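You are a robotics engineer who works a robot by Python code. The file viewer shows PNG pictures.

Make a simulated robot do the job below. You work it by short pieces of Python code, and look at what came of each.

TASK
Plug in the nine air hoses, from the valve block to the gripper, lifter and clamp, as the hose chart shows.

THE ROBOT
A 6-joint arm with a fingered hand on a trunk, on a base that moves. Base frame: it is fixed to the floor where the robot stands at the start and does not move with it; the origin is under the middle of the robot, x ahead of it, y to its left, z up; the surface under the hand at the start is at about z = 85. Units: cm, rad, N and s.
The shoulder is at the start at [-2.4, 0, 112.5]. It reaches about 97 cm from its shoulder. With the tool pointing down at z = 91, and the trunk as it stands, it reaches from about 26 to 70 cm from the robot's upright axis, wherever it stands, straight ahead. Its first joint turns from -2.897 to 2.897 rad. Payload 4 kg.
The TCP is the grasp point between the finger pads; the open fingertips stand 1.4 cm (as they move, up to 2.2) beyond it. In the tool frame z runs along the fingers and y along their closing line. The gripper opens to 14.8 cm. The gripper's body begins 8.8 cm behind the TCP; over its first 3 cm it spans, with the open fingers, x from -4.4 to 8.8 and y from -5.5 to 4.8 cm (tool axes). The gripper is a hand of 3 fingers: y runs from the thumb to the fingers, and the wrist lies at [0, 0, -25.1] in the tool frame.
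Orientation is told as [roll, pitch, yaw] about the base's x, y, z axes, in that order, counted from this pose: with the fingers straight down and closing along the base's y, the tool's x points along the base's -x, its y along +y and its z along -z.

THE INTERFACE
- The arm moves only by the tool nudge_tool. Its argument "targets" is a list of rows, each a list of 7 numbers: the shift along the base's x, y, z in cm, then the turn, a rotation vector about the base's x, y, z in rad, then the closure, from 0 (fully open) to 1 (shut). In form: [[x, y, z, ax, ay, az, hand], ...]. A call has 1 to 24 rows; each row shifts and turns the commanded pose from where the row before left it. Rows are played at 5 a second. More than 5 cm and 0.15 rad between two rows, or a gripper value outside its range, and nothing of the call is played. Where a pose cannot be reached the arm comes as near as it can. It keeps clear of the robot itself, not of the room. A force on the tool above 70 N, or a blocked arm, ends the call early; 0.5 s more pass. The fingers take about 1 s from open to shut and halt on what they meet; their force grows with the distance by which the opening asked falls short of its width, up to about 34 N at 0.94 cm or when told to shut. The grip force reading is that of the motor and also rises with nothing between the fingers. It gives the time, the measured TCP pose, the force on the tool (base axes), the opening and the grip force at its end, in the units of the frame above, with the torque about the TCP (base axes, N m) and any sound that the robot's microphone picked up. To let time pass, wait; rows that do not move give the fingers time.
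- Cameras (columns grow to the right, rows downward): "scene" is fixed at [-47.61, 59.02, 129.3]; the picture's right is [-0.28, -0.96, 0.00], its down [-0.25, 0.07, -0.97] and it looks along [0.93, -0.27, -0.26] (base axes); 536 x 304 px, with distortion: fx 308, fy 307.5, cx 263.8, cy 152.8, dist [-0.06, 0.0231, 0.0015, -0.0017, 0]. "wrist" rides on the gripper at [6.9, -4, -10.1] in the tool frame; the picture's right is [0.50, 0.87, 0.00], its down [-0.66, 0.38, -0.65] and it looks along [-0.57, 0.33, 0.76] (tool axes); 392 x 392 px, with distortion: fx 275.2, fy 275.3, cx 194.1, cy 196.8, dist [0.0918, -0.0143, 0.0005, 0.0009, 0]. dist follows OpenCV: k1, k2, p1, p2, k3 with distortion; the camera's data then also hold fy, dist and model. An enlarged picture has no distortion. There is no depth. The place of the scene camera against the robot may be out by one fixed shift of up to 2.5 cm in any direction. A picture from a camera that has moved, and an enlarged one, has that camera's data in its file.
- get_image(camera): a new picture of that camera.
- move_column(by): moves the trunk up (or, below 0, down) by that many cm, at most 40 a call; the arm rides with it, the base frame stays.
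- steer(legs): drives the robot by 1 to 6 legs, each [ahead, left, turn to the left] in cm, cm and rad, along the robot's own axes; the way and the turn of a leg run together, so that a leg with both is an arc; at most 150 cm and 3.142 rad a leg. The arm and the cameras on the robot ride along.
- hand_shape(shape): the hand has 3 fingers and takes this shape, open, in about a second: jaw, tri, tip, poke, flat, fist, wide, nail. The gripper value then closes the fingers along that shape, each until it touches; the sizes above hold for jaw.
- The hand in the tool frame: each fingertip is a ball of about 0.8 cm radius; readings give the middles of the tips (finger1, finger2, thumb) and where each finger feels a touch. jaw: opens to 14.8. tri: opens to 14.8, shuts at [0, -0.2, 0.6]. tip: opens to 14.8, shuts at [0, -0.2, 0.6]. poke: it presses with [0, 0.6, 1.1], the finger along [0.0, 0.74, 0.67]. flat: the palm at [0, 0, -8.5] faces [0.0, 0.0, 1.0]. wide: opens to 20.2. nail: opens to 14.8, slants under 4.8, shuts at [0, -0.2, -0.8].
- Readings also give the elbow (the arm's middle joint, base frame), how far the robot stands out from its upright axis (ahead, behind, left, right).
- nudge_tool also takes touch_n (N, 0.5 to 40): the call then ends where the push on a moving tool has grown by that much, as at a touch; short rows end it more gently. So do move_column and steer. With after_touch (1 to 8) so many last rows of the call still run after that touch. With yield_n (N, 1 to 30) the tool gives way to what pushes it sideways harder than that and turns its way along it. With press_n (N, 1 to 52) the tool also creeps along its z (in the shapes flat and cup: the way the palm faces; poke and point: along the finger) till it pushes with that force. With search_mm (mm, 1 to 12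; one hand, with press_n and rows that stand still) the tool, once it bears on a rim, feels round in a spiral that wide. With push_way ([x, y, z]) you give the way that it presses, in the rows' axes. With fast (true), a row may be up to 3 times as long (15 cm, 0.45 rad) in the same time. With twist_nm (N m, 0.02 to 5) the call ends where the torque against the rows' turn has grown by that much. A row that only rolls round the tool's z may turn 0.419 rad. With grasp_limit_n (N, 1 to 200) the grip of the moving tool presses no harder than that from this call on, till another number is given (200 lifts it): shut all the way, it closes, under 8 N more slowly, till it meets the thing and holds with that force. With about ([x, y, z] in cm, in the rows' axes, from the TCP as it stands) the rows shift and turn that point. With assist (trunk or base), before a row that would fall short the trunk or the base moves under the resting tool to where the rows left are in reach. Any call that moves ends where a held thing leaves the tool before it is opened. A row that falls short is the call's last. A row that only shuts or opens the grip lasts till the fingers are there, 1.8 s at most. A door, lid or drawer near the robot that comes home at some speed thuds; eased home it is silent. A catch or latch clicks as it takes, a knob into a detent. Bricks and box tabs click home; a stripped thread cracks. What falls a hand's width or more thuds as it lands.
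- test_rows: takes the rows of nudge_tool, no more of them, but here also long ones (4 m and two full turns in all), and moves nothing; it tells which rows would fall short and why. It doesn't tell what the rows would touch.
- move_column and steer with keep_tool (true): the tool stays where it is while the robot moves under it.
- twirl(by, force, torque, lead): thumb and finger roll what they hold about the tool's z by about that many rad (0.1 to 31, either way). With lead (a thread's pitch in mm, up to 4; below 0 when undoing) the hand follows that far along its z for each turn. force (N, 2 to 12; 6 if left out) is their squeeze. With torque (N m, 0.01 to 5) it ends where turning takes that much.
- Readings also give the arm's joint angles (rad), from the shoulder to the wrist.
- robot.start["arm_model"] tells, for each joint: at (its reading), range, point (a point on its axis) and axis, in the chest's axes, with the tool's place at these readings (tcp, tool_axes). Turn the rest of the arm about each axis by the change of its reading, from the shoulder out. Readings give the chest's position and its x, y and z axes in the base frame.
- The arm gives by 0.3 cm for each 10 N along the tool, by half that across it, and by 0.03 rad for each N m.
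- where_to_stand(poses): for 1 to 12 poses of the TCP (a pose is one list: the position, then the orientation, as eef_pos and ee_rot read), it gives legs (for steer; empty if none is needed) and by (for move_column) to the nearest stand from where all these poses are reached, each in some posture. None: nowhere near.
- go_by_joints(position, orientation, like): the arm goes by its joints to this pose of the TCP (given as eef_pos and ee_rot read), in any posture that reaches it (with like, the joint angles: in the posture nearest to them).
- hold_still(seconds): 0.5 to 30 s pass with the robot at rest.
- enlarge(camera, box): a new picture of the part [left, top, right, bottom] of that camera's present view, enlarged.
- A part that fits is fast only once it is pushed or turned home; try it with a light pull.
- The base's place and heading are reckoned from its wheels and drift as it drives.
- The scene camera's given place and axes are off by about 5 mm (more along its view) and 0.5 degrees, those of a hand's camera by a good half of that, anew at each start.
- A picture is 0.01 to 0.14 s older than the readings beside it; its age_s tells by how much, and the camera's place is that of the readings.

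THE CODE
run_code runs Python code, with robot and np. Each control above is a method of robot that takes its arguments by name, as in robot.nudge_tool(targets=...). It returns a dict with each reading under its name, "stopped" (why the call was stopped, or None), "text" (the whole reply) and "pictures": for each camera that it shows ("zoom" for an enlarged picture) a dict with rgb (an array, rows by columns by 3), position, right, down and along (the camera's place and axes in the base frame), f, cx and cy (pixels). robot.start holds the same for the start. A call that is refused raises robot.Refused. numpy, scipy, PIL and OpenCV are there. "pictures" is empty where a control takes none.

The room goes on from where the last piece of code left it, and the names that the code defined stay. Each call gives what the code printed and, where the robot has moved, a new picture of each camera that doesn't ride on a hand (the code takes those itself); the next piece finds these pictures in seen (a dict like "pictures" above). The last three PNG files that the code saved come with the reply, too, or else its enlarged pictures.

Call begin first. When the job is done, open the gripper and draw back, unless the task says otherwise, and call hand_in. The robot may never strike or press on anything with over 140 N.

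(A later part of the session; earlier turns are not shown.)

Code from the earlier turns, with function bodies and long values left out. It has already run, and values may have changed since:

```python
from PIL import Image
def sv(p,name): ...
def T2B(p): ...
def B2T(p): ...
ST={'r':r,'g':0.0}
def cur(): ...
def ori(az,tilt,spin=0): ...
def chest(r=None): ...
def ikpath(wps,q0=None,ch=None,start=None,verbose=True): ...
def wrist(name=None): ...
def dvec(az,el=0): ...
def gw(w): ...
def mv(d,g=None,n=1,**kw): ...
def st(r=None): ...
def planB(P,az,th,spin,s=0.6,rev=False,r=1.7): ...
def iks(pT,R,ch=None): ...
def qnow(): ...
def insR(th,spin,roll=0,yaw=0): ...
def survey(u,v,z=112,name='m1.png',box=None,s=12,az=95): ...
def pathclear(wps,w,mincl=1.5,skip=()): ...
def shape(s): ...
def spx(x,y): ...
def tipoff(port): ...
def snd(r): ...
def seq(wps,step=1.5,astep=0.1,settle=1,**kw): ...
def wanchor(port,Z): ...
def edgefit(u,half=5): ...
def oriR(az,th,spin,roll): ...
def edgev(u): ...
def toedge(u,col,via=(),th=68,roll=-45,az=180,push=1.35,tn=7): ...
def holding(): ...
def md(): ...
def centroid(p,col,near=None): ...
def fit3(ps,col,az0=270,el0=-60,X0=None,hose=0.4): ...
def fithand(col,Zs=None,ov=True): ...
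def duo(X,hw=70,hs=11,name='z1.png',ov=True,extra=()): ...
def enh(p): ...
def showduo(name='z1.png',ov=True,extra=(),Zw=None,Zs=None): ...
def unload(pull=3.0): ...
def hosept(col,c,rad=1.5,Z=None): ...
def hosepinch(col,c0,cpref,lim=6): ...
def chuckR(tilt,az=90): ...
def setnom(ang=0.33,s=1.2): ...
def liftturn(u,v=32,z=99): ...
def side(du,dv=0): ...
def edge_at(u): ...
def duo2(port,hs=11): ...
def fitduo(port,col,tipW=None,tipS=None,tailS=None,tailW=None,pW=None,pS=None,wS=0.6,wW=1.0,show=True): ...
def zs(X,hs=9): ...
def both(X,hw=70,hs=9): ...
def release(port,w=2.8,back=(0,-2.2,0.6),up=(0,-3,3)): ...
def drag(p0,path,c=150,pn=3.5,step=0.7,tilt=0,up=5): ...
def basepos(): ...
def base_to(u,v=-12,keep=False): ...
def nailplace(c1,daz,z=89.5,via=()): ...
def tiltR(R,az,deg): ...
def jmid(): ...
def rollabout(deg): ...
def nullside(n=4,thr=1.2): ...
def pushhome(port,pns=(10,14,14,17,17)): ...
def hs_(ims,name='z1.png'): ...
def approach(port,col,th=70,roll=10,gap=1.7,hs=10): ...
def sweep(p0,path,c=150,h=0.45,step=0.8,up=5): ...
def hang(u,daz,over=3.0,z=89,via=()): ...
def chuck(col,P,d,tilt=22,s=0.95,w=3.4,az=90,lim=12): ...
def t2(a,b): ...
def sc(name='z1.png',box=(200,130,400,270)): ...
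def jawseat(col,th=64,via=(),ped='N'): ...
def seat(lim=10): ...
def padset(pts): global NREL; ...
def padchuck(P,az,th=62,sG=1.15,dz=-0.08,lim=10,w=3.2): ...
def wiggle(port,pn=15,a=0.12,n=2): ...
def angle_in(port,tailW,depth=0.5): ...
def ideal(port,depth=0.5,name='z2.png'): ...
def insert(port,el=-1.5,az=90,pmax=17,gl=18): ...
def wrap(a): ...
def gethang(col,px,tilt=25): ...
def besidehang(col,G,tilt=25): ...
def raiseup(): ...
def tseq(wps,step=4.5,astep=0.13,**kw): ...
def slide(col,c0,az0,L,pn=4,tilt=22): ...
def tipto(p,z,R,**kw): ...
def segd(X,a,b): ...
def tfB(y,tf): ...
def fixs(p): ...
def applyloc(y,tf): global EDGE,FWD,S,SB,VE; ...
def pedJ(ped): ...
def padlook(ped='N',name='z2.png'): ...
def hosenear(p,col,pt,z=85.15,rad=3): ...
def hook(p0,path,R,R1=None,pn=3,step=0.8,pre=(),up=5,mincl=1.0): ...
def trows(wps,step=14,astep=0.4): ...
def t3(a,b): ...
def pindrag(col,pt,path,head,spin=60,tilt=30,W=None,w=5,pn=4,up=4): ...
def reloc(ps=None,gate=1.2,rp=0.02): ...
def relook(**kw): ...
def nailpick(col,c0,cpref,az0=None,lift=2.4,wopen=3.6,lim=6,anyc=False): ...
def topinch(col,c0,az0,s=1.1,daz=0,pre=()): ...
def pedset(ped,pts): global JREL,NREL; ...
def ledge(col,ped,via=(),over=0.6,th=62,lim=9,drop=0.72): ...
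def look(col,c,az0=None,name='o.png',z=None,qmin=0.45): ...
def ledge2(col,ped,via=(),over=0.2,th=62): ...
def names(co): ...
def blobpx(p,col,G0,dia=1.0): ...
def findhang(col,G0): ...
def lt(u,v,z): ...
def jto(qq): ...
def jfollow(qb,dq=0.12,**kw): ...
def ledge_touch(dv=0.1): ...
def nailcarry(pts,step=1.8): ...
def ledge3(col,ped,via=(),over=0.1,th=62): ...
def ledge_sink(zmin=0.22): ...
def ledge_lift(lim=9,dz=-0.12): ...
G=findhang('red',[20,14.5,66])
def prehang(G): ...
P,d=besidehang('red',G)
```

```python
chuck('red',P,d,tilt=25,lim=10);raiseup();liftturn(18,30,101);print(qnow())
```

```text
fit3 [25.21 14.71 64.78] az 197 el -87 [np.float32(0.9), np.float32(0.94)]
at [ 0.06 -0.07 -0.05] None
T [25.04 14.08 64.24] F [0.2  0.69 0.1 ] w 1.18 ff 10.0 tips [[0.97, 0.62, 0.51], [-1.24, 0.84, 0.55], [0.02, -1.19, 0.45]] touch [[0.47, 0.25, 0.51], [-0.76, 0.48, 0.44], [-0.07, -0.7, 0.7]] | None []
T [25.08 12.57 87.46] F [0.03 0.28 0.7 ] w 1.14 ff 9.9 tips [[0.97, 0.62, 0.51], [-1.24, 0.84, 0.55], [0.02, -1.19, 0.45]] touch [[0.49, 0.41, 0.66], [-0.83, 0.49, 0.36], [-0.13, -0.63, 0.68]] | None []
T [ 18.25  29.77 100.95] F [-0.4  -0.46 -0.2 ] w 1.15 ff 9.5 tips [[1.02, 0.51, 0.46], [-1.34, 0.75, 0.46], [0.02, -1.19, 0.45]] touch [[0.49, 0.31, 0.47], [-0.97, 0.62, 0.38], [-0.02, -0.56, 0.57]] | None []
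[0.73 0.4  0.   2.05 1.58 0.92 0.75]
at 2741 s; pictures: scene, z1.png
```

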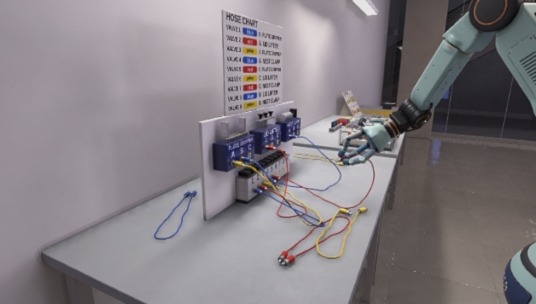

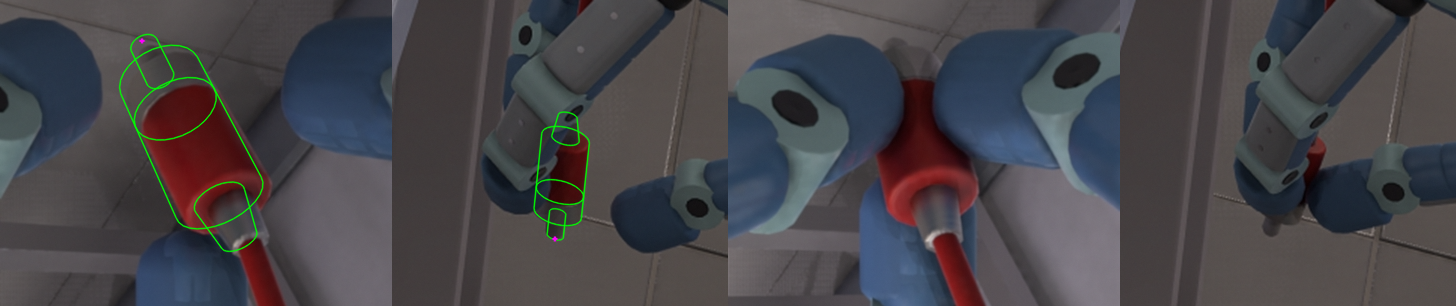

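```python
r=tseq([(np.array([21,38,101.]),insR(72,240,5))],step=2.5)
base_to(-12,-10,keep=True);r=tseq([(np.array([24,40,100.]),insR(72,240,5))],step=2.5,settle=2);relook();sv(wrist(),'w.png')
r=tseq([(np.array([9,43,104.]),insR(76,240,8))],step=2.5)
approach('GC','red',th=78,roll=10);print(qnow())
```

```text
base [-11.99 -10.4 ] 0.909 None
reloc ['LB', 'V6', 'V7'] of 3 shift [-0.08 -0.05 -0.11] rot deg 0.01 rms 0.04
TH -39.82 V5 [20.43 56.35 89.12] edge 17.19
(2.85, 'G', 'tip')
T [  3.99  51.38 102.15] F [ 0.44  0.41 -0.12] w 1.11 ff 9.6 tips [[0.97, 0.55, 0.64], [-1.3, 0.71, 0.4], [-0.01, -1.14, 0.44]] touch [[0.51, 0.24, 0.49], [-0.94, 0.5, 0.53], [-0.13, -0.61, 0.57]] | None []
[0.43 0.55 0.   2.05 2.63 1.03 0.43]
at 2751 s; pictures: scene, w.png, z2.png
```

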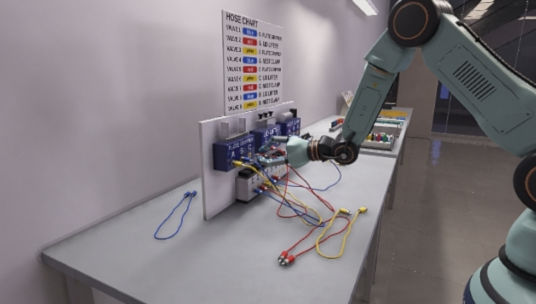

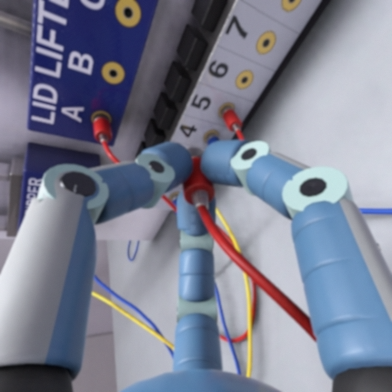

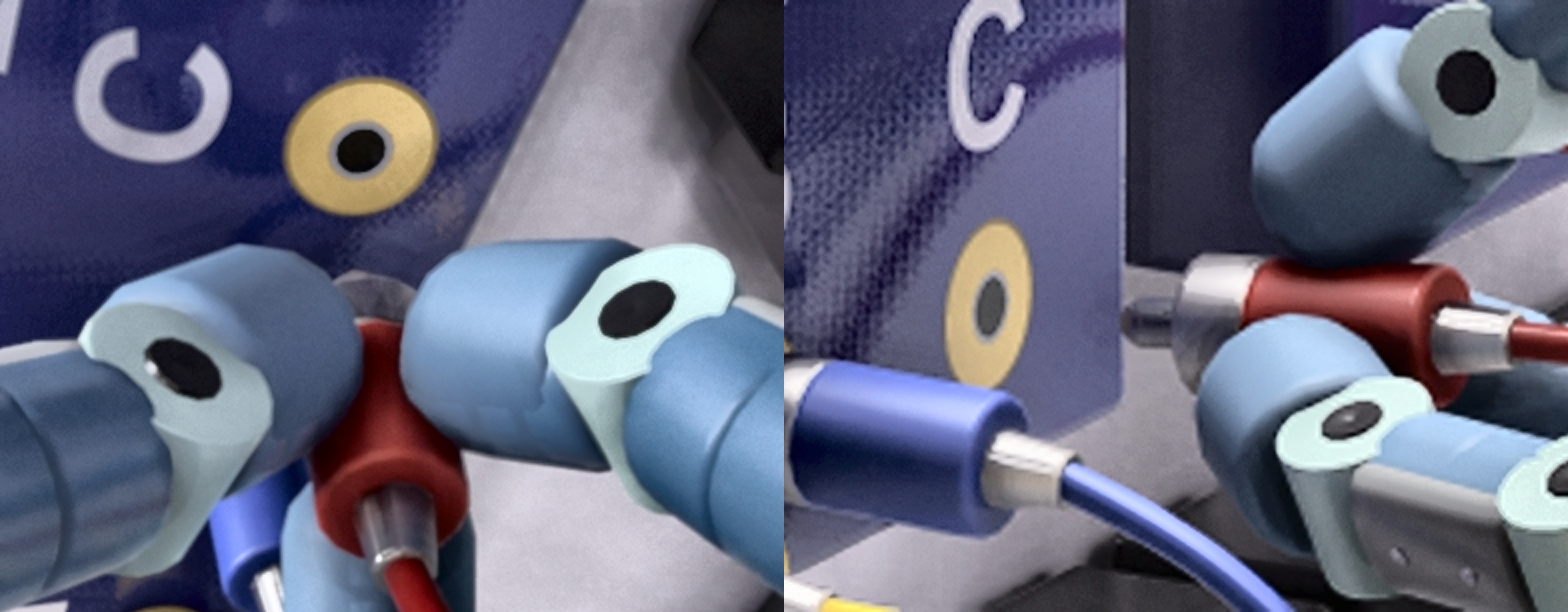

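```python
fitduo('GC','red',tipS=(1120,320),tailS=(1513,339),tailW=(404,573),pW=(360,149),pS=(989,305),wS=0.1,wW=0.7)
```

```text
tip-port [-0.74 -2.01  0.25] az 92.7 el -4.1 res [ 0.69  0.47  0.89  0.57 -0.51  0.15] offW [-0.05 -0.06 -0.1 ] s [1.14 0.95 1.19] dist [1.35 1.12 1.33] tool d [-0.03 -0.13  0.99]
at 2751 s; pictures: z2.png
```

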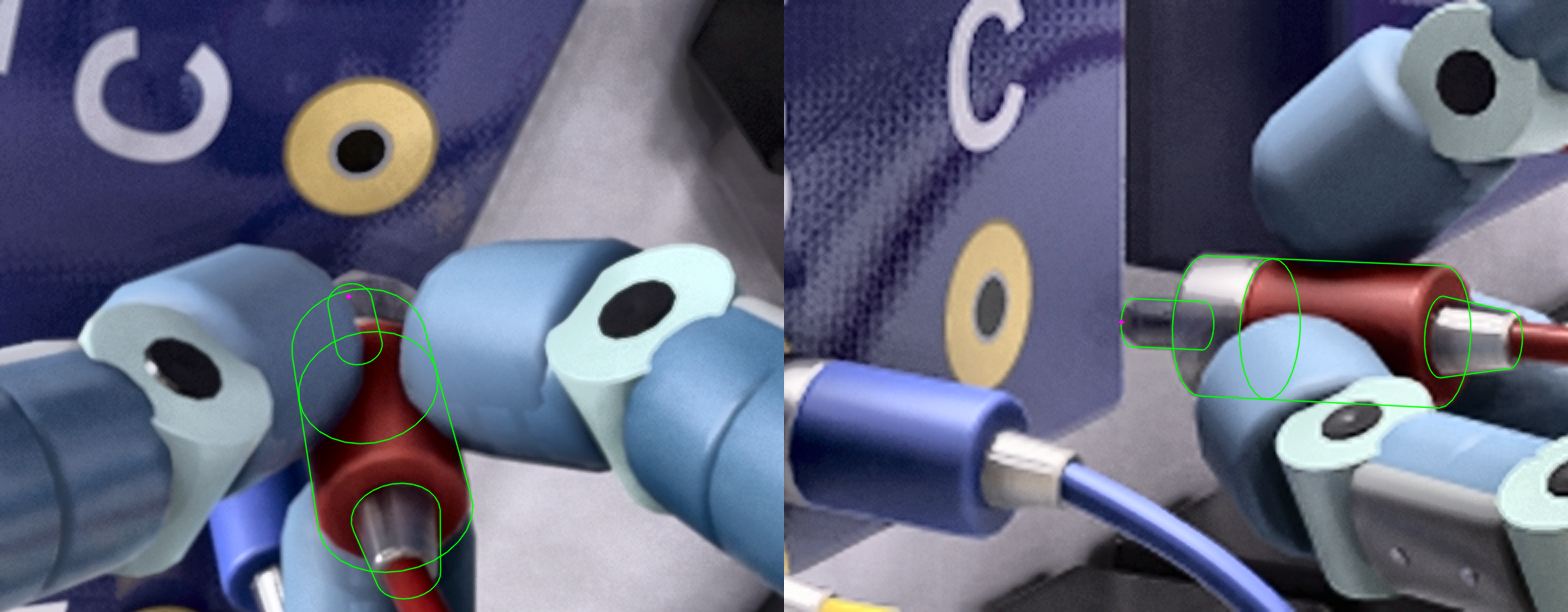

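```python
fitduo('GC','red',tipS=(1120,320),tailS=(1513,339),tailW=(404,573),tipW=(359,283),pW=(360,149),pS=(989,305),wS=0.1,wW=0.4,show=False)
ok=insert('GC',el=0);print(ok)
if ok: release('GC',w=2.6);st()
```

```text
tip-port [-0.6  -1.95  0.21] az 90.9 el -4.5 res [-0.59  1.06  0.56 -0.2   1.53  0.41 -1.42  0.13] offW [-0.05 -0.06 -0.1 ] s [1.13 0.87 1.15] dist [1.29 1.17 1.32] tool d [ 0.   -0.13  0.99]
tip-port [ 0.06 -0.42 -0.05] [-0.  1.  0.]
contact [ 0.03  0.32 -0.  ] F [-1.2  -4.82 -0.44] []
10 [ 0.06  0.65 -0.06] F [-0.64 -7.89 -0.08] w 1.12 [] None
14 [-0.02  0.97 -0.09] F [ -0.02 -10.21   1.31] w 1.23 ['heard: snap'] None
True
pull [0.09 5.03 1.2 ] [-0.07  0.95 -0.05]
T [  4.5   54.18 101.45] F [-0.18  0.37  0.  ] w 2.56 ff 0.0 tips [[1.81, 1.11, 0.67], [-1.87, 1.08, 0.59], [-0.02, -2.09, 0.62]] touch None | None []
T [  4.6   49.19 105.02] F [ 0.01 -0.64 -0.1 ] w 2.56 ff 0.0 tips [[1.81, 1.11, 0.67], [-1.8, 1.16, 0.57], [-0.02, -2.09, 0.62]] touch None | None []
at 2772 s; pictures: scene, z1.png, z2.png
```

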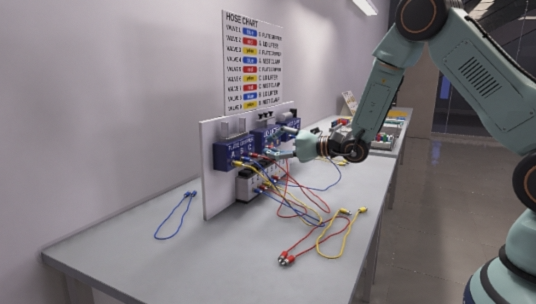

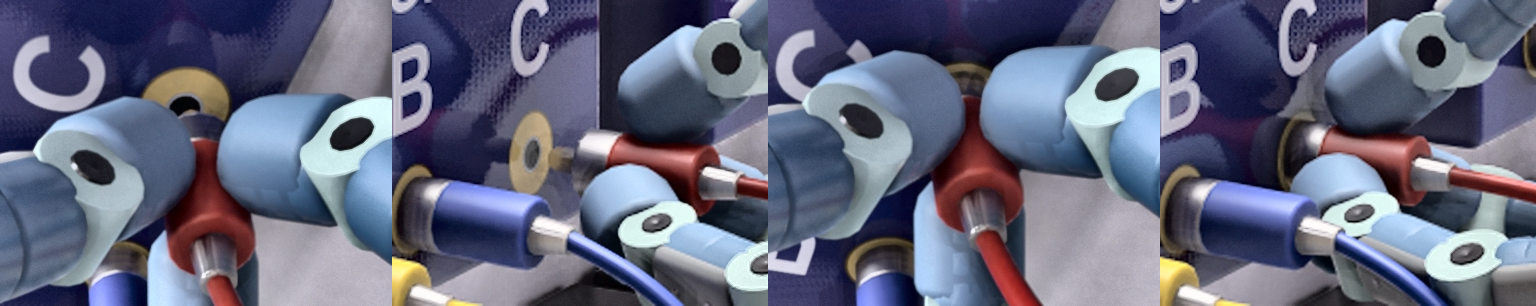

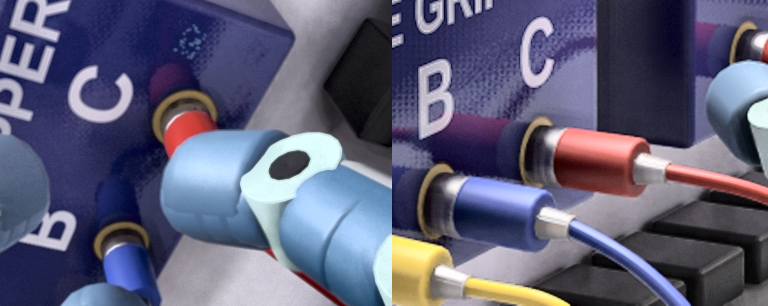

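```python
r=mv([1,-4,6],n=4);survey(8,24,z=116,box=(-25,45,14,56),az=85)
```

```text
SHORT 0.8202021008292935 0.06069617308030174
blue []
red []
yellow [(10.92, 27.21), (14.2, 22.33)]
at 2776 s; pictures: scene, m1.png
```

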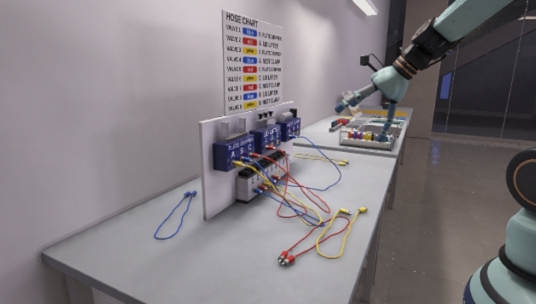

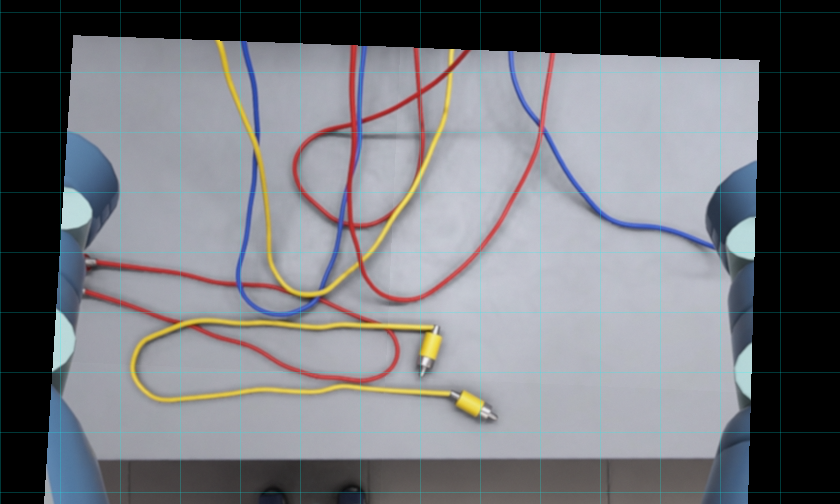

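```python
base_to(3,-9.5);r=tseq([(np.array([31,42,104.]),insR(70,240,5))],settle=2);relook()
r=tseq([(np.array([46,44,115.]),ori(90,60,240))],settle=1);padlook('N');print(qnow())
```

```text
base [ 3.2  -9.78] 0.908 None
reloc ['LB', 'V7', 'LC', 'LB', 'V6', 'V8', 'V9'] of 7 shift [-0.02  0.04 -0.07] rot deg 0.19 rms 0.59
TH -39.63 V5 [20.61 56.26 89.12] edge 17.11
[0.92 0.57 0.   1.4  1.5  0.84 1.31]
at 2787 s; pictures: scene, z2.png
```

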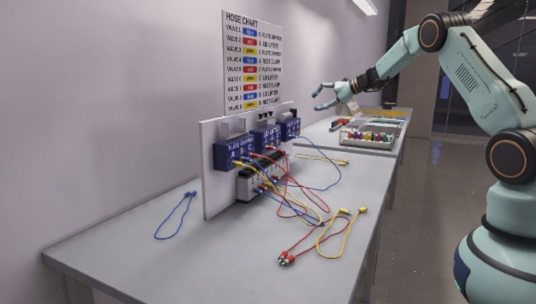

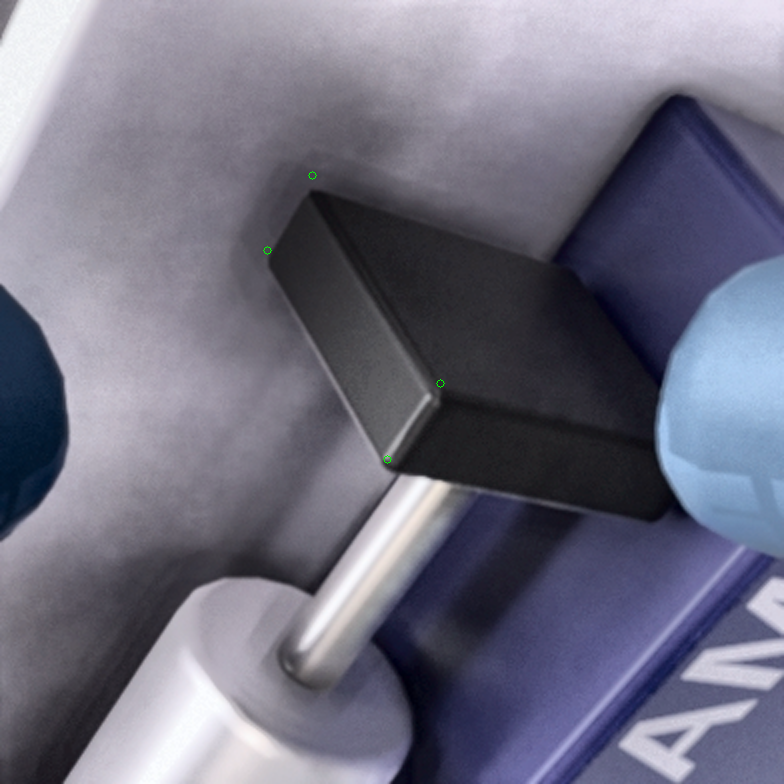

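```python
pedset('N',[(387,469),(442,395),(267,263),(316,188)])
wps=[(np.array([36,38,112.]),ori(90,40,220)),(np.array([17,24,102.]),ori(60,0,180))];print(ikpath(wps));r=tseq(wps,settle=0)
P,az,c=nailpick('yellow',(14.3,22.3),60,az0=-30);print(P,az,c)
```

```text
[[ 46.75  57.06 111.58]
 [ 47.63  57.04 111.58]
 [ 46.73  60.04 111.58]
 [ 47.64  59.99 111.58]] shift [-0.06 -0.06  0.  ]
  q [0.84 0.23 0.   1.76 0.94 0.74 1.39] margin 0.80 err 0.000 minq6 0.74 elbow [ 11.98   0.89 145.03] wrist [ 36.    21.88 131.2 ]
  q [0.42 0.05 0.   2.11 0.08 0.85 2.18] margin 0.46 err 0.000 minq6 0.73 elbow [  5.26  -1.92 147.04] wrist [ 17.01  24.   127.07]
(array([0.42, 0.05, 0.  , 2.11, 0.08, 0.85, 2.18]), np.float64(0.46021190953899005), np.float64(1.2181942254308331e-05), np.float64(0.7303240860368055))
plug yellow [13.24 22.64 85.68] az -24.2 q 0.92
STOPPED stopped in row 5: the force on the tool changed by as much as was asked; the commanded pose now lies on the row's line, as far along as the tool got
touch z [86.43 86.34 86.27] None
T [14.84 22.77 87.51] F [-0.38  1.24 -0.4 ] w 1.84 ff 5.8 tips [[1.24, 0.68, -0.93], [-1.51, 0.76, -0.98], [-0.07, -1.66, -0.93]] touch [[0.71, 0.88, -0.83], [-0.92, 0.51, -0.77], [-0.16, -1.22, -0.83]] | None []
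[13.24 22.64 85.68] -24.214875597064633 65.78512440293537
at 2804 s; pictures: scene, z1.png
```

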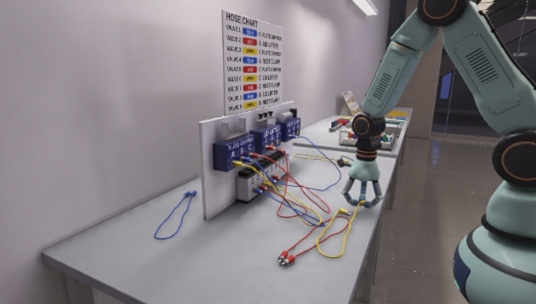

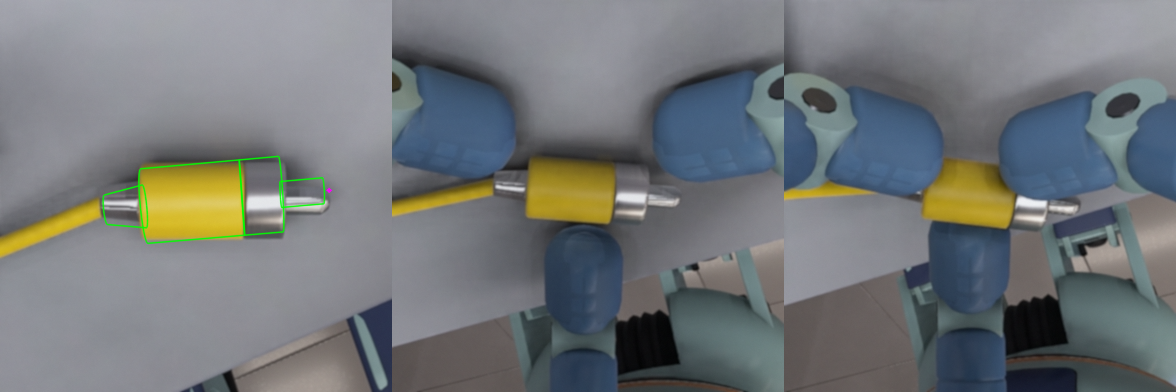

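```python
nailcarry([(16,24,90,5),(32,25,90,30),(46,26,89,60),(52,33,87.5,86)])
ST['held']['c']+=86;nailplace((52.3,33.5),0,z=87.3)
r=tseq([(np.array([49,29,95.]),ori(62,42,235))],settle=2)
P,az=look('yellow',(52.3,33.5),56,name=None,z=85.68);hs_([ST['ov'],wrist()['rgb']],'z1.png');print(qnow());sc('s1.png',[270,120,420,270])
```

```text
(16.95, 'N', 'cam')
T [52.05 32.76 87.38] F [ 0.86  0.06 -1.2 ] w 1.78 ff 4.6 tips [[1.24, 0.68, -0.93], [-1.38, 0.81, -0.88], [-0.07, -1.66, -0.93]] touch [[0.74, 0.81, -0.68], [-0.88, 0.61, -0.69], [-0.23, -1.12, -0.77]] | None []
STOPPED stopped in row 4: the force on the tool changed by as much as was asked; the commanded pose now lies on the row's line, as far along as the tool got
plug yellow [51.75 32.65 85.68] az 48.9 q 0.95
[1.   0.51 0.   1.96 1.82 0.42 0.94]
at 2823 s; pictures: scene, z1.png, s1.png
```

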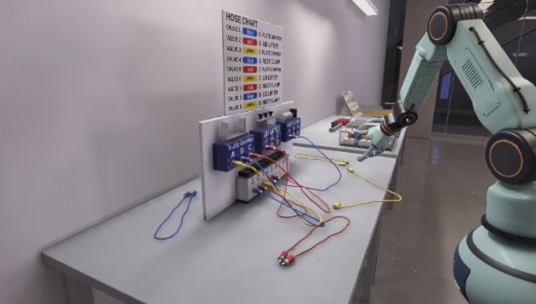

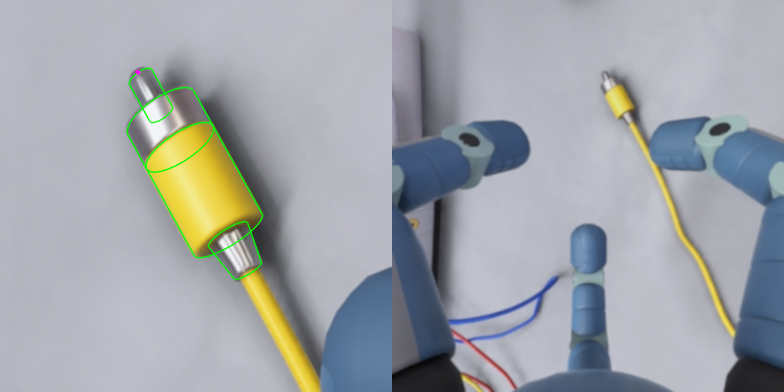

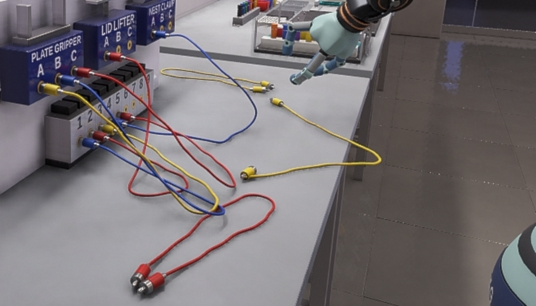

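```python
c=(P+dvec(az))[:2]
topinch('yellow',c,az,s=0.85);print(ST['ss'],qnow())
for lim in (4.5,6): r=mv([0,0,0],n=3,grasp_limit_n=lim);st()
Image.fromarray(both(B2T(cur()[0]),hw=66,hs=6)).save('z2.png')
```

```text
(array([0.88, 0.72, 0.  , 1.94, 2.86, 0.64, 0.25]), np.float64(0.0026858952445021345), np.float64(8.941804808069384e-05), np.float64(0.4279104273548432))
Traceback (most recent call last):
  File "code341", line 2, in <module>
    topinch('yellow',c,az,s=0.85);print(ST['ss'],qnow())
    ~~~~~~~^^^^^^^^^^^^^^^^^^^^^^
  File "code246", line 10, in topinch
    wps=list(pre)+[(X-dvec(az0+daz)*2+[0,0,9],R),(X+[0,0,3],R)];print(ikpath(wps,verbose=False));pathclear(wps,6,mincl=0.8);shape('tri');mv([0,0,0],g=gw(4.6),n=3);seq(wps,step=4,astep=0.13)
                                                                                                 ~~~~~~~~~^^^^^^^^^^^^^^^^^
  File "code45", line 11, in pathclear
    if worst[0]<mincl or mm<0.03 or me>0.01: raise Exception('path: %s margin %.2f err %.3f q %s'%(worst,mm,me,q))
                                             ^^^^^^^^^^^^^^^^^^^^^^^^^^^^^^^^^^^^^^^^^^^^^^^^^^^^^^^^^^^^^^^^^^^^^
Exception: path: (21.71, 'N', 'tip') margin 0.00 err 0.000 q [0.88 0.72 0.   1.94 2.86 0.64 0.25]
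at 2823 s; pictures: none, as the robot has not moved
```

```python
cp,cR=chest()
for daz,db,dz in [(0,0,0),(5,0,0),(0,-6,0),(0,-10,0),(0,0,-8),(3,0,-8)]:
    X,R=planB(P,az+daz,57,240,s=0.85,r=1.5);ch=(cp+T2B([db,0,dz]),cR);print(daz,db,dz,[q for q in iks(X,R,ch)])
```

```text
0 0 0 [array([ 0.88,  0.79,  0.  ,  1.92, -0.26, -0.69, -2.91])]
5 0 0 [array([0.91, 0.8 , 0.  , 1.91, 2.72, 0.71, 0.29]), array([ 0.91,  0.8 ,  0.  ,  1.91, -0.42, -0.71, -2.85])]
0 -6 0 [array([0.95, 0.86, 0.  , 1.75, 2.73, 0.6 , 0.34]), array([ 0.95,  0.86,  0.  ,  1.75, -0.42, -0.6 , -2.8 ])]
0 -10 0 [array([1.  , 0.92, 0.  , 1.61, 2.6 , 0.54, 0.45]), array([ 1.  ,  0.92,  0.  ,  1.61, -0.54, -0.54, -2.69])]
0 0 -8 [array([0.89, 0.61, 0.  , 1.96, 2.8 , 0.55, 0.32]), array([ 0.89,  0.61,  0.  ,  1.96, -0.34, -0.55, -2.82])]
3 0 -8 [array([0.92, 0.61, 0.  , 1.96, 2.68, 0.57, 0.38]), array([ 0.92,  0.61,  0.  ,  1.96, -0.46, -0.57, -2.77])]
at 2823 s; pictures: none, as the robot has not moved
```

```python
topinch('yellow',c,az,s=0.85,daz=4);print(ST['ss'],qnow())
for lim in (4.5,6): r=mv([0,0,0],n=3,grasp_limit_n=lim);st()
Image.fromarray(both(B2T(cur()[0]),hw=66,hs=6)).save('z2.png')
```

```text
(array([0.91, 0.73, 0.  , 1.93, 2.72, 0.66, 0.31]), np.float64(0.13987865601007066), np.float64(5.109476134111513e-06), np.float64(0.4403783428493008))
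plug yellow [51.65 32.68 85.65] az 49.4 q 0.96
STOPPED stopped in row 5: the force on the tool changed by as much as was asked; the commanded pose now lies on the row's line, as far along as the tool got
touch z [85.82 85.85 88.71] [[2.32, 1.81, 1.12], [-2.33, 1.74, 1.11], None]
tips z [85.88 85.83 88.  ] [[1.89, 1.53, 1.15], [-2.01, 1.51, 1.09], None]
T [52.21 33.4  86.7 ] F [-0.13 -0.04  0.69] w 1.88 ff 2.6 tips [[1.39, 0.69, 0.55], [-1.43, 0.69, 0.46], [0.01, -1.37, 0.48]] touch [[0.81, 0.75, 0.59], [-1.08, 0.84, 0.54], None] | None []
tips z [85.82 85.88 87.59] s 0.9485302483373683
T [52.21 33.17 87.85] F [ 0.74 -0.42  0.3 ] w 1.88 ff 2.6 tips [[1.39, 0.69, 0.55], [-1.43, 0.69, 0.46], [0.01, -1.37, 0.48]] touch [[0.84, 0.79, 0.62], [-0.7, 0.85, 0.52], None] | None []
tips z [86.97 87.03]
0.9485302483373683 [0.91 0.77 0.   1.92 2.73 0.69 0.3 ]
T [52.4  33.27 87.89] F [-0.22  0.11 -0.13] w 1.9 ff 4.3 tips [[1.49, 0.61, 0.5], [-1.22, 0.62, 0.52], [-0.07, -1.28, 0.37]] touch [[0.74, 0.68, 0.59], [-0.67, 0.69, 0.49], None] | None []
T [52.4  33.27 87.89] F [-0.29 -0.41 -0.54] w 1.73 ff 6.0 tips [[1.5, 0.49, 0.5], [-1.28, 0.54, 0.39], [0.03, -1.05, 0.39]] touch [[0.77, 0.5, 0.48], [-0.72, 0.6, 0.45], None] | None []
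at 2845 s; pictures: scene, z1.png, z2.png
```

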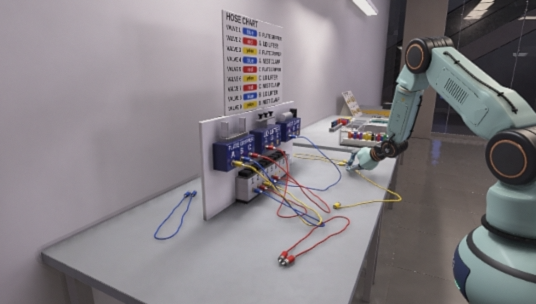

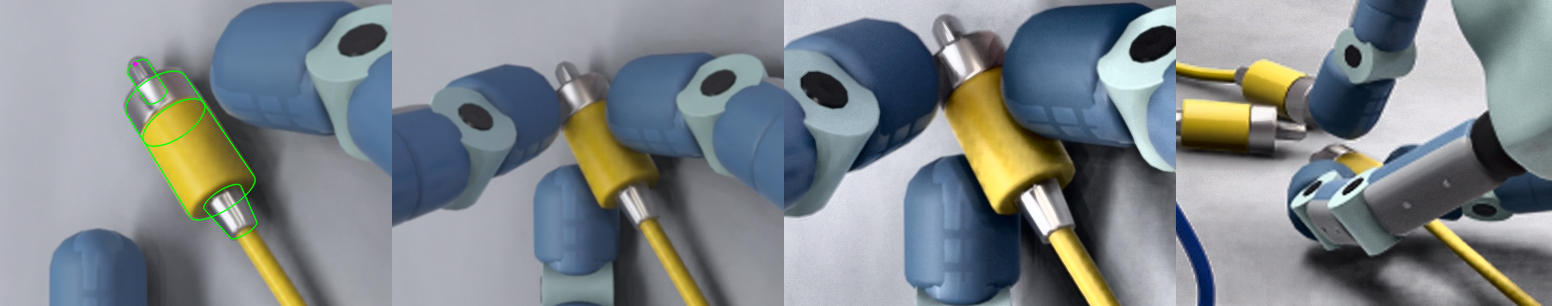

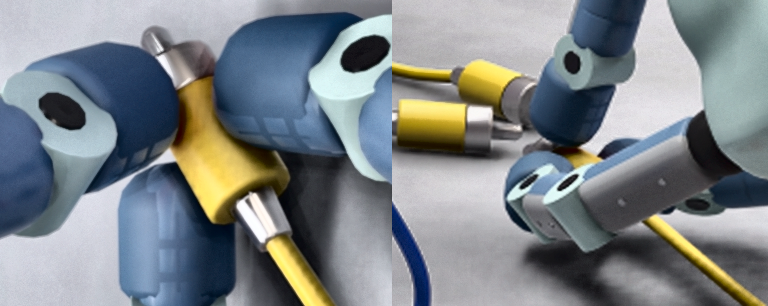

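```python
for p_,R in [(np.array([52,36,95.]),ori(62,58,240)),(np.array([52,41,105.]),ori(78,60,240)),(np.array([50,46,113.]),ori(88,62,240)),(np.array([47.5,50,114.5]),ori(90,62,240))]:
    pathclear([(p_,R)],2);r=seq([(p_,R)],step=2.0,astep=0.08,settle=0);st()
    if not holding(): raise Exception('lost')
ST['ss']=0.95;ledge3('yellow','N');ledge_touch(0.0)
```

```text
T [52.   35.99 94.99] F [ 1.28  0.02 -1.1 ] w 1.74 ff 5.8 tips [[1.5, 0.49, 0.5], [-1.28, 0.54, 0.39], [0.03, -1.05, 0.39]] touch [[0.82, 0.54, 0.58], [-0.72, 0.68, 0.43], None] | None []
T [ 51.68  41.22 105.09] F [ 0.09 -0.58  0.2 ] w 1.74 ff 6.2 tips [[1.5, 0.49, 0.5], [-1.28, 0.54, 0.39], [0.03, -1.05, 0.39]] touch [[0.77, 0.49, 0.38], [-0.71, 0.57, 0.42], None] | None []
T [ 50.07  45.95 113.13] F [ 0.36  0.04 -0.6 ] w 1.74 ff 5.7 tips [[1.5, 0.49, 0.5], [-1.28, 0.54, 0.39], [0.03, -1.05, 0.39]] touch [[0.82, 0.55, 0.52], [-0.69, 0.65, 0.5], None] | None []
T [ 47.42  49.83 114.4 ] F [-0.22  0.73 -0.7 ] w 1.74 ff 5.3 tips [[1.5, 0.49, 0.5], [-1.28, 0.54, 0.39], [0.03, -1.05, 0.39]] touch [[0.74, 0.53, 0.55], [-0.71, 0.52, 0.49], None] | None []
T [ 47.19  57.81 113.86] F [-0.19 -0.2   0.08] w 1.74 ff 6.0 tips [[1.5, 0.49, 0.5], [-1.28, 0.54, 0.39], [0.03, -1.05, 0.39]] touch [[0.79, 0.46, 0.49], [-0.68, 0.56, 0.55], None] | None []
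tips-M [[ 1.31  0.17  1.51]
 [-1.47  0.04  1.52]
 [-0.16  0.79  2.92]]
[ 0.13 -0.06  1.52] Fz -0.4 1.74
[-0.03 -0.04  1.29] Fz -0.2 1.74
[-0.06 -0.12  1.13] Fz -0.3 1.74
[ 0.1  -0.05  0.91] Fz -0.1 1.74
[ 0.11 -0.04  0.91] Fz 1.2 1.73
T [ 47.23  57.75 113.08] F [ 0.38 -0.7   1.17] w 1.73 ff 5.4 tips [[1.41, 0.4, 0.37], [-1.28, 0.54, 0.39], [0.03, -1.05, 0.39]] touch [[0.76, 0.43, 0.5], [-0.73, 0.5, 0.44], [0.11, -0.54, 0.76]] | None []
at 2857 s; pictures: scene, z2.png
```

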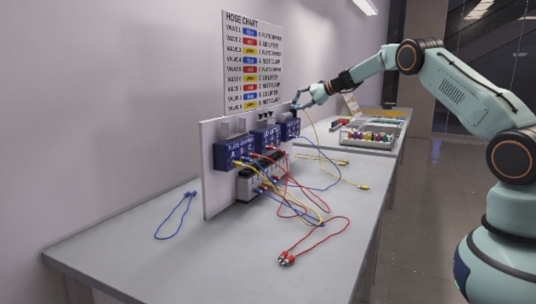

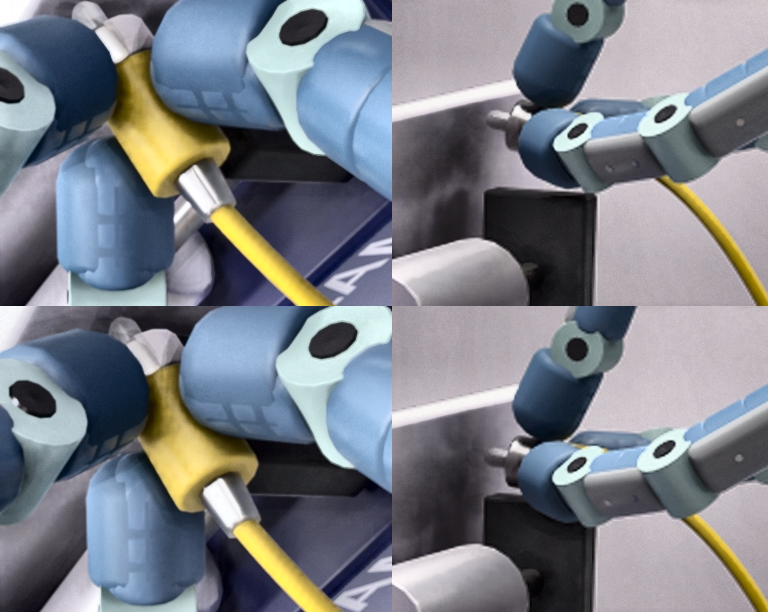

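```python
ledge_sink()
```

```text
STOPPED stopped in row 2: the held thing left the tool; the commanded pose is now the measured one
T [ 47.06  57.85 112.97] F [0.07 0.2  0.55] w 1.83 ff 2.7 tips [[1.39, 0.61, 0.5], [-1.39, 0.61, 0.52], [-0.05, -1.33, 0.45]] touch [[0.85, 0.53, 0.49], [-0.72, 0.64, 0.51], None] | None []
[[ 1.26  0.1   0.62]
 [-1.52  0.12  0.61]
 [-0.18  0.97  2.35]] [0.07 0.2  0.55]
[0.   0.14 0.37] F [ 0.26 -0.02  1.1 ] 1.95 [[1.44, 0.63, 0.57], [-1.39, 0.61, 0.52], [0.0, -1.52, 0.5]] [True, True, False]
[0.13 0.08 0.33] F [-0.28  0.27  0.83] 1.92 [[1.44, 0.63, 0.57], [-1.3, 0.57, 0.53], [0.0, -1.52, 0.5]] [True, True, True]
[0.01 0.03 0.07] F [-0.62 -0.13  1.73] 1.85 [[1.22, 0.68, 0.56], [-1.3, 0.57, 0.53], [0.05, -1.66, 0.55]] [True, True, True]
at 2861 s; pictures: scene, z2.png
```

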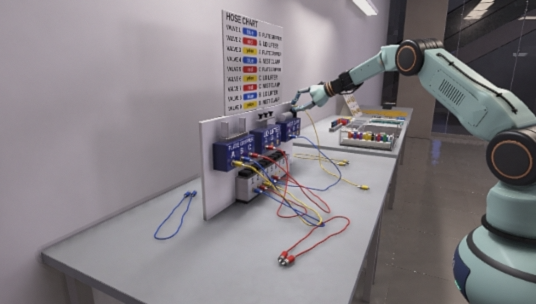

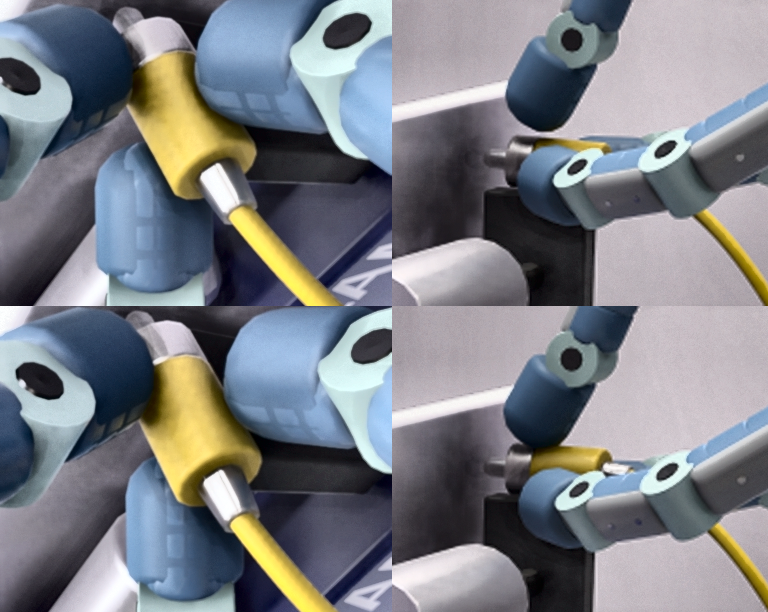

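```python
ledge_lift(dz=0.0)
```

```text
[[ 1.27  0.02  0.01]
 [-1.25  0.04  0.12]
 [ 0.1   1.1   2.08]] [-0.74 -0.16  2.44]
T [ 47.22  57.76 112.46] F [-0.8  -0.53  2.83] w 1.79 ff 5.1 tips [[1.27, 0.6, 0.52], [-1.3, 0.57, 0.53], [0.05, -1.47, 0.5]] touch [[0.74, 0.39, 0.38], [-0.72, 0.57, 0.51], [0.04, -1.04, 0.77]] | None []
T [ 47.25  57.84 112.53] F [ 0.24 -1.23  0.2 ] w 1.64 ff 9.0 tips [[1.13, 0.58, 0.52], [-1.17, 0.47, 0.37], [0.02, -1.41, 0.46]] touch [[0.77, 0.35, 0.36], [-0.72, 0.45, 0.44], [0.06, -0.84, 0.73]] | None []
T [ 47.11  57.71 113.52] F [0.23 0.97 0.1 ] w 1.57 ff 8.9 tips [[1.13, 0.58, 0.52], [-1.17, 0.47, 0.37], [-0.01, -1.37, 0.43]] touch [[0.75, 0.44, 0.45], [-0.68, 0.35, 0.35], [-0.06, -0.76, 0.71]] | None []
T [ 47.01  51.63 115.4 ] F [ 0.45 -0.54  0.  ] w 1.57 ff 8.9 tips [[1.13, 0.58, 0.52], [-1.19, 0.49, 0.53], [0.01, -1.22, 0.35]] touch [[0.75, 0.42, 0.4], [-0.64, 0.45, 0.47], [-0.03, -0.73, 0.58]] | None []
at 2867 s; pictures: scene, z2.png
```

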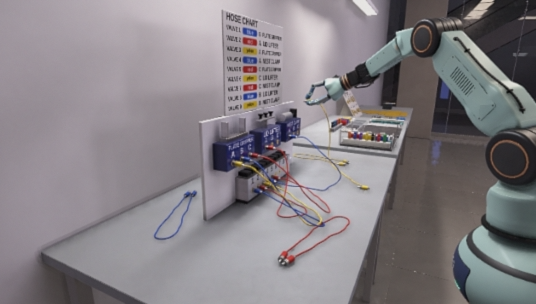

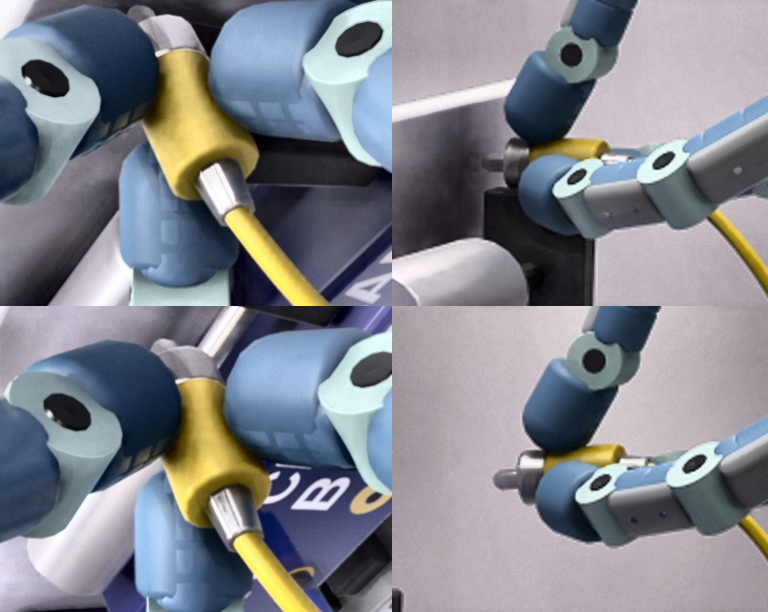

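```python
setnom(0.36,1.1)
wps=[(np.array([46,38,118.]),ori(88,62,240)),(np.array([36,32,113.]),insR(64,240,5)),(np.array([29,35,105.]),insR(66,240,10)),(np.array([27,41,99.]),insR(66,240,15))]
print(ikpath(wps,verbose=False));print(pathclear(wps,1.5))
r=tseq(wps,step=2,settle=2);st();relook();sv(wrist(),'w.png')
approach('V6','yellow',th=68,roll=34);print(qnow())
```

```text
(array([0.74, 0.5 , 0.  , 2.16, 2.15, 1.01, 0.68]), np.float64(0.2923792434732988), np.float64(2.412852518059509e-05), np.float64(0.8150080466221791))
(6.35, 'N', 'tip')
T [27.27 41.09 99.03] F [ 0.12  0.19 -0.16] w 1.66 ff 8.8 tips [[1.15, 0.65, 0.41], [-1.19, 0.6, 0.49], [0.01, -1.22, 0.35]] touch [[0.56, 0.53, 0.41], [-0.74, 0.39, 0.37], [0.03, -0.69, 0.6]] | None []
reloc ['LB', 'LC', 'V6', 'V7'] of 4 shift [ 0.1   0.27 -0.08] rot deg 0.23 rms 0.23
TH -39.40 V5 [20.94 56.39 89.12] edge 17.23
(2.68, 'valve', 'tip')
T [24.48 51.29 89.53] F [ 0.3  -0.06 -0.38] w 1.54 ff 8.2 tips [[1.22, 0.73, 0.53], [-1.16, 0.6, 0.42], [-0.05, -1.33, 0.53]] touch [[0.73, 0.51, 0.33], [-0.66, 0.52, 0.4], [-0.07, -0.75, 0.56]] | None []
[0.59 0.86 0.   1.81 2.24 1.08 0.97]
at 2876 s; pictures: scene, w.png, z2.png
```

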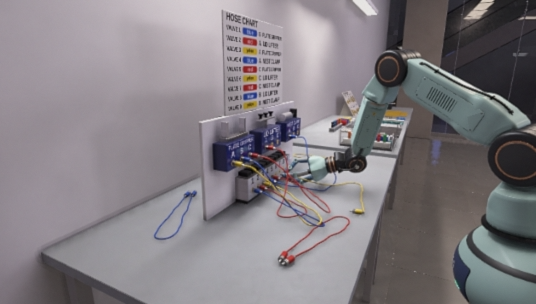

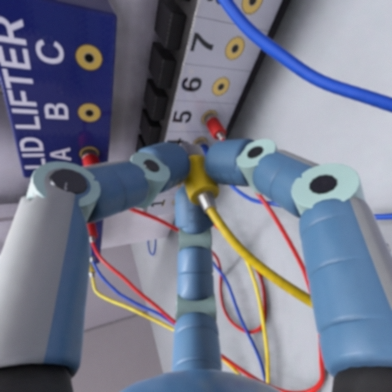

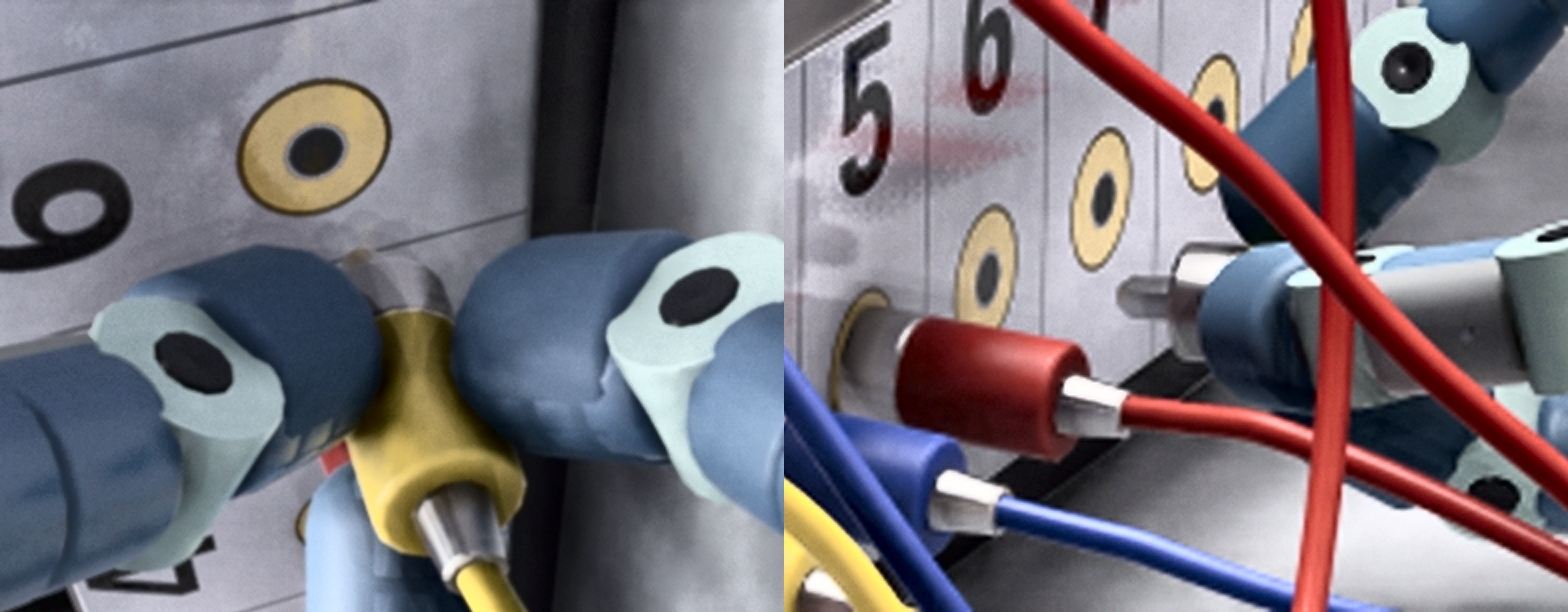

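```python
fitduo('V6','yellow',tipS=(1116,296),tailW=(474,575),tipW=(356,261),pW=(316,150),pS=(987,277),wS=0.1,wW=0.8)
```

```text
tip-port [-0.06 -1.82  0.08] az 89.7 el -4.0 res [ 0.66 -0.1   0.32 -0.08  0.13 -0.65] offW [0.14 0.11 0.01] s [0.82 0.66 1.43] dist [1.45 1.22 1.26] tool d [ 0.04 -0.32  0.95]
at 2876 s; pictures: z2.png
```

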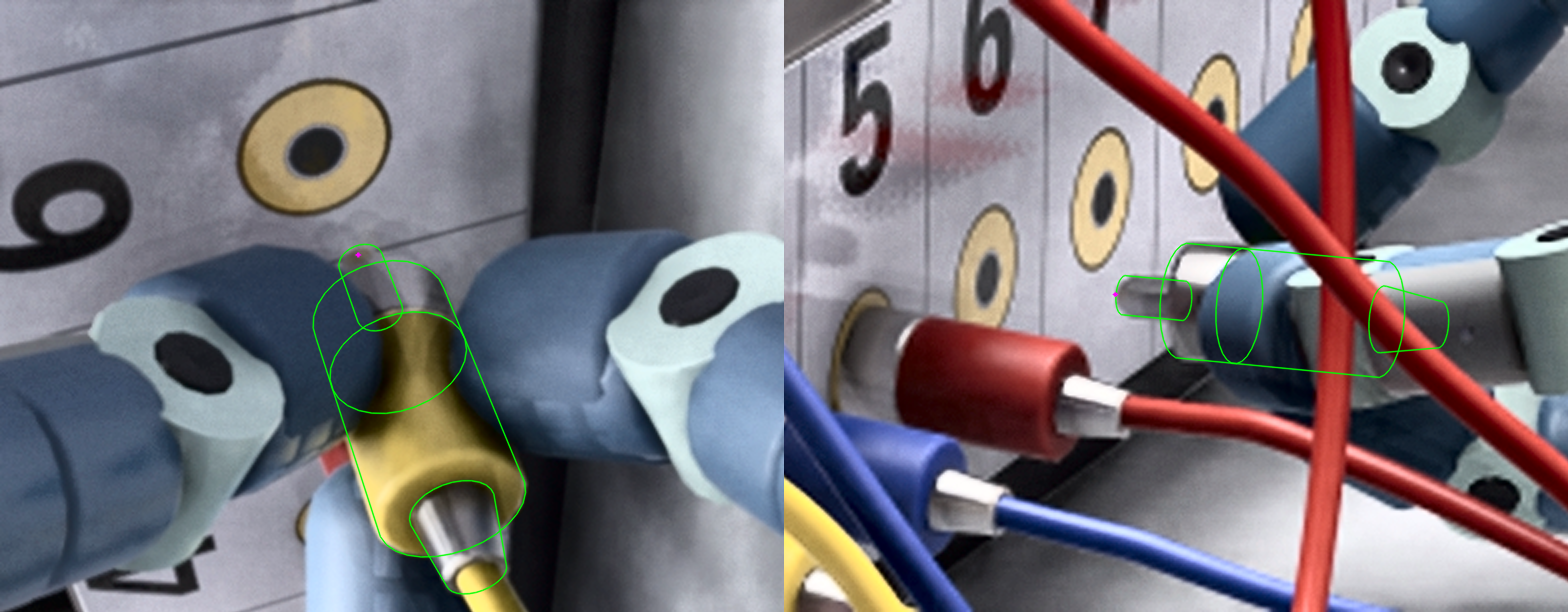

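```python
ok=insert('V6',el=-1.5);print(ok)
if ok:
    release('V6',w=2.6);st();r=mv([2,-5,9],n=5);survey(25,24,z=114,box=(-5,55,14,56),az=85)
```

```text
tip-port [ 0.13 -0.46 -0.09] [-0.    1.   -0.03]
contact [ 0.02  0.46 -0.11] F [ 1.13 -5.46  0.61] []
10 [ 0.09  0.72 -0.03] F [ 0.58 -7.75  1.05] w 1.65 [] None
14 [-0.03  1.22  0.17] F [  1.21 -10.36   1.67] w 1.65 ['heard: snap'] None
True
pull [3.12 2.8  2.5 ] [-0.05  1.1  -0.09]
T [24.43 54.01 89.17] F [ 2.03 -0.27  1.6 ] w 2.59 ff 0.0 tips [[1.47, 0.85, 0.35], [-1.33, 0.71, 0.39], [0.0, -1.64, 0.39]] touch [None, [-2.99, 2.39, -0.44], None] | None []
T [24.5  49.02 92.75] F [-0.62 -0.51 -0.4 ] w 2.62 ff 0.2 tips [[1.84, 1.0, 0.63], [-1.8, 0.96, 0.5], [0.03, -2.1, 0.59]] touch None | None []
blue []
red []
yellow [(12.63, 23.59)]
at 2904 s; pictures: scene, z1.png, z2.png, m1.png
```

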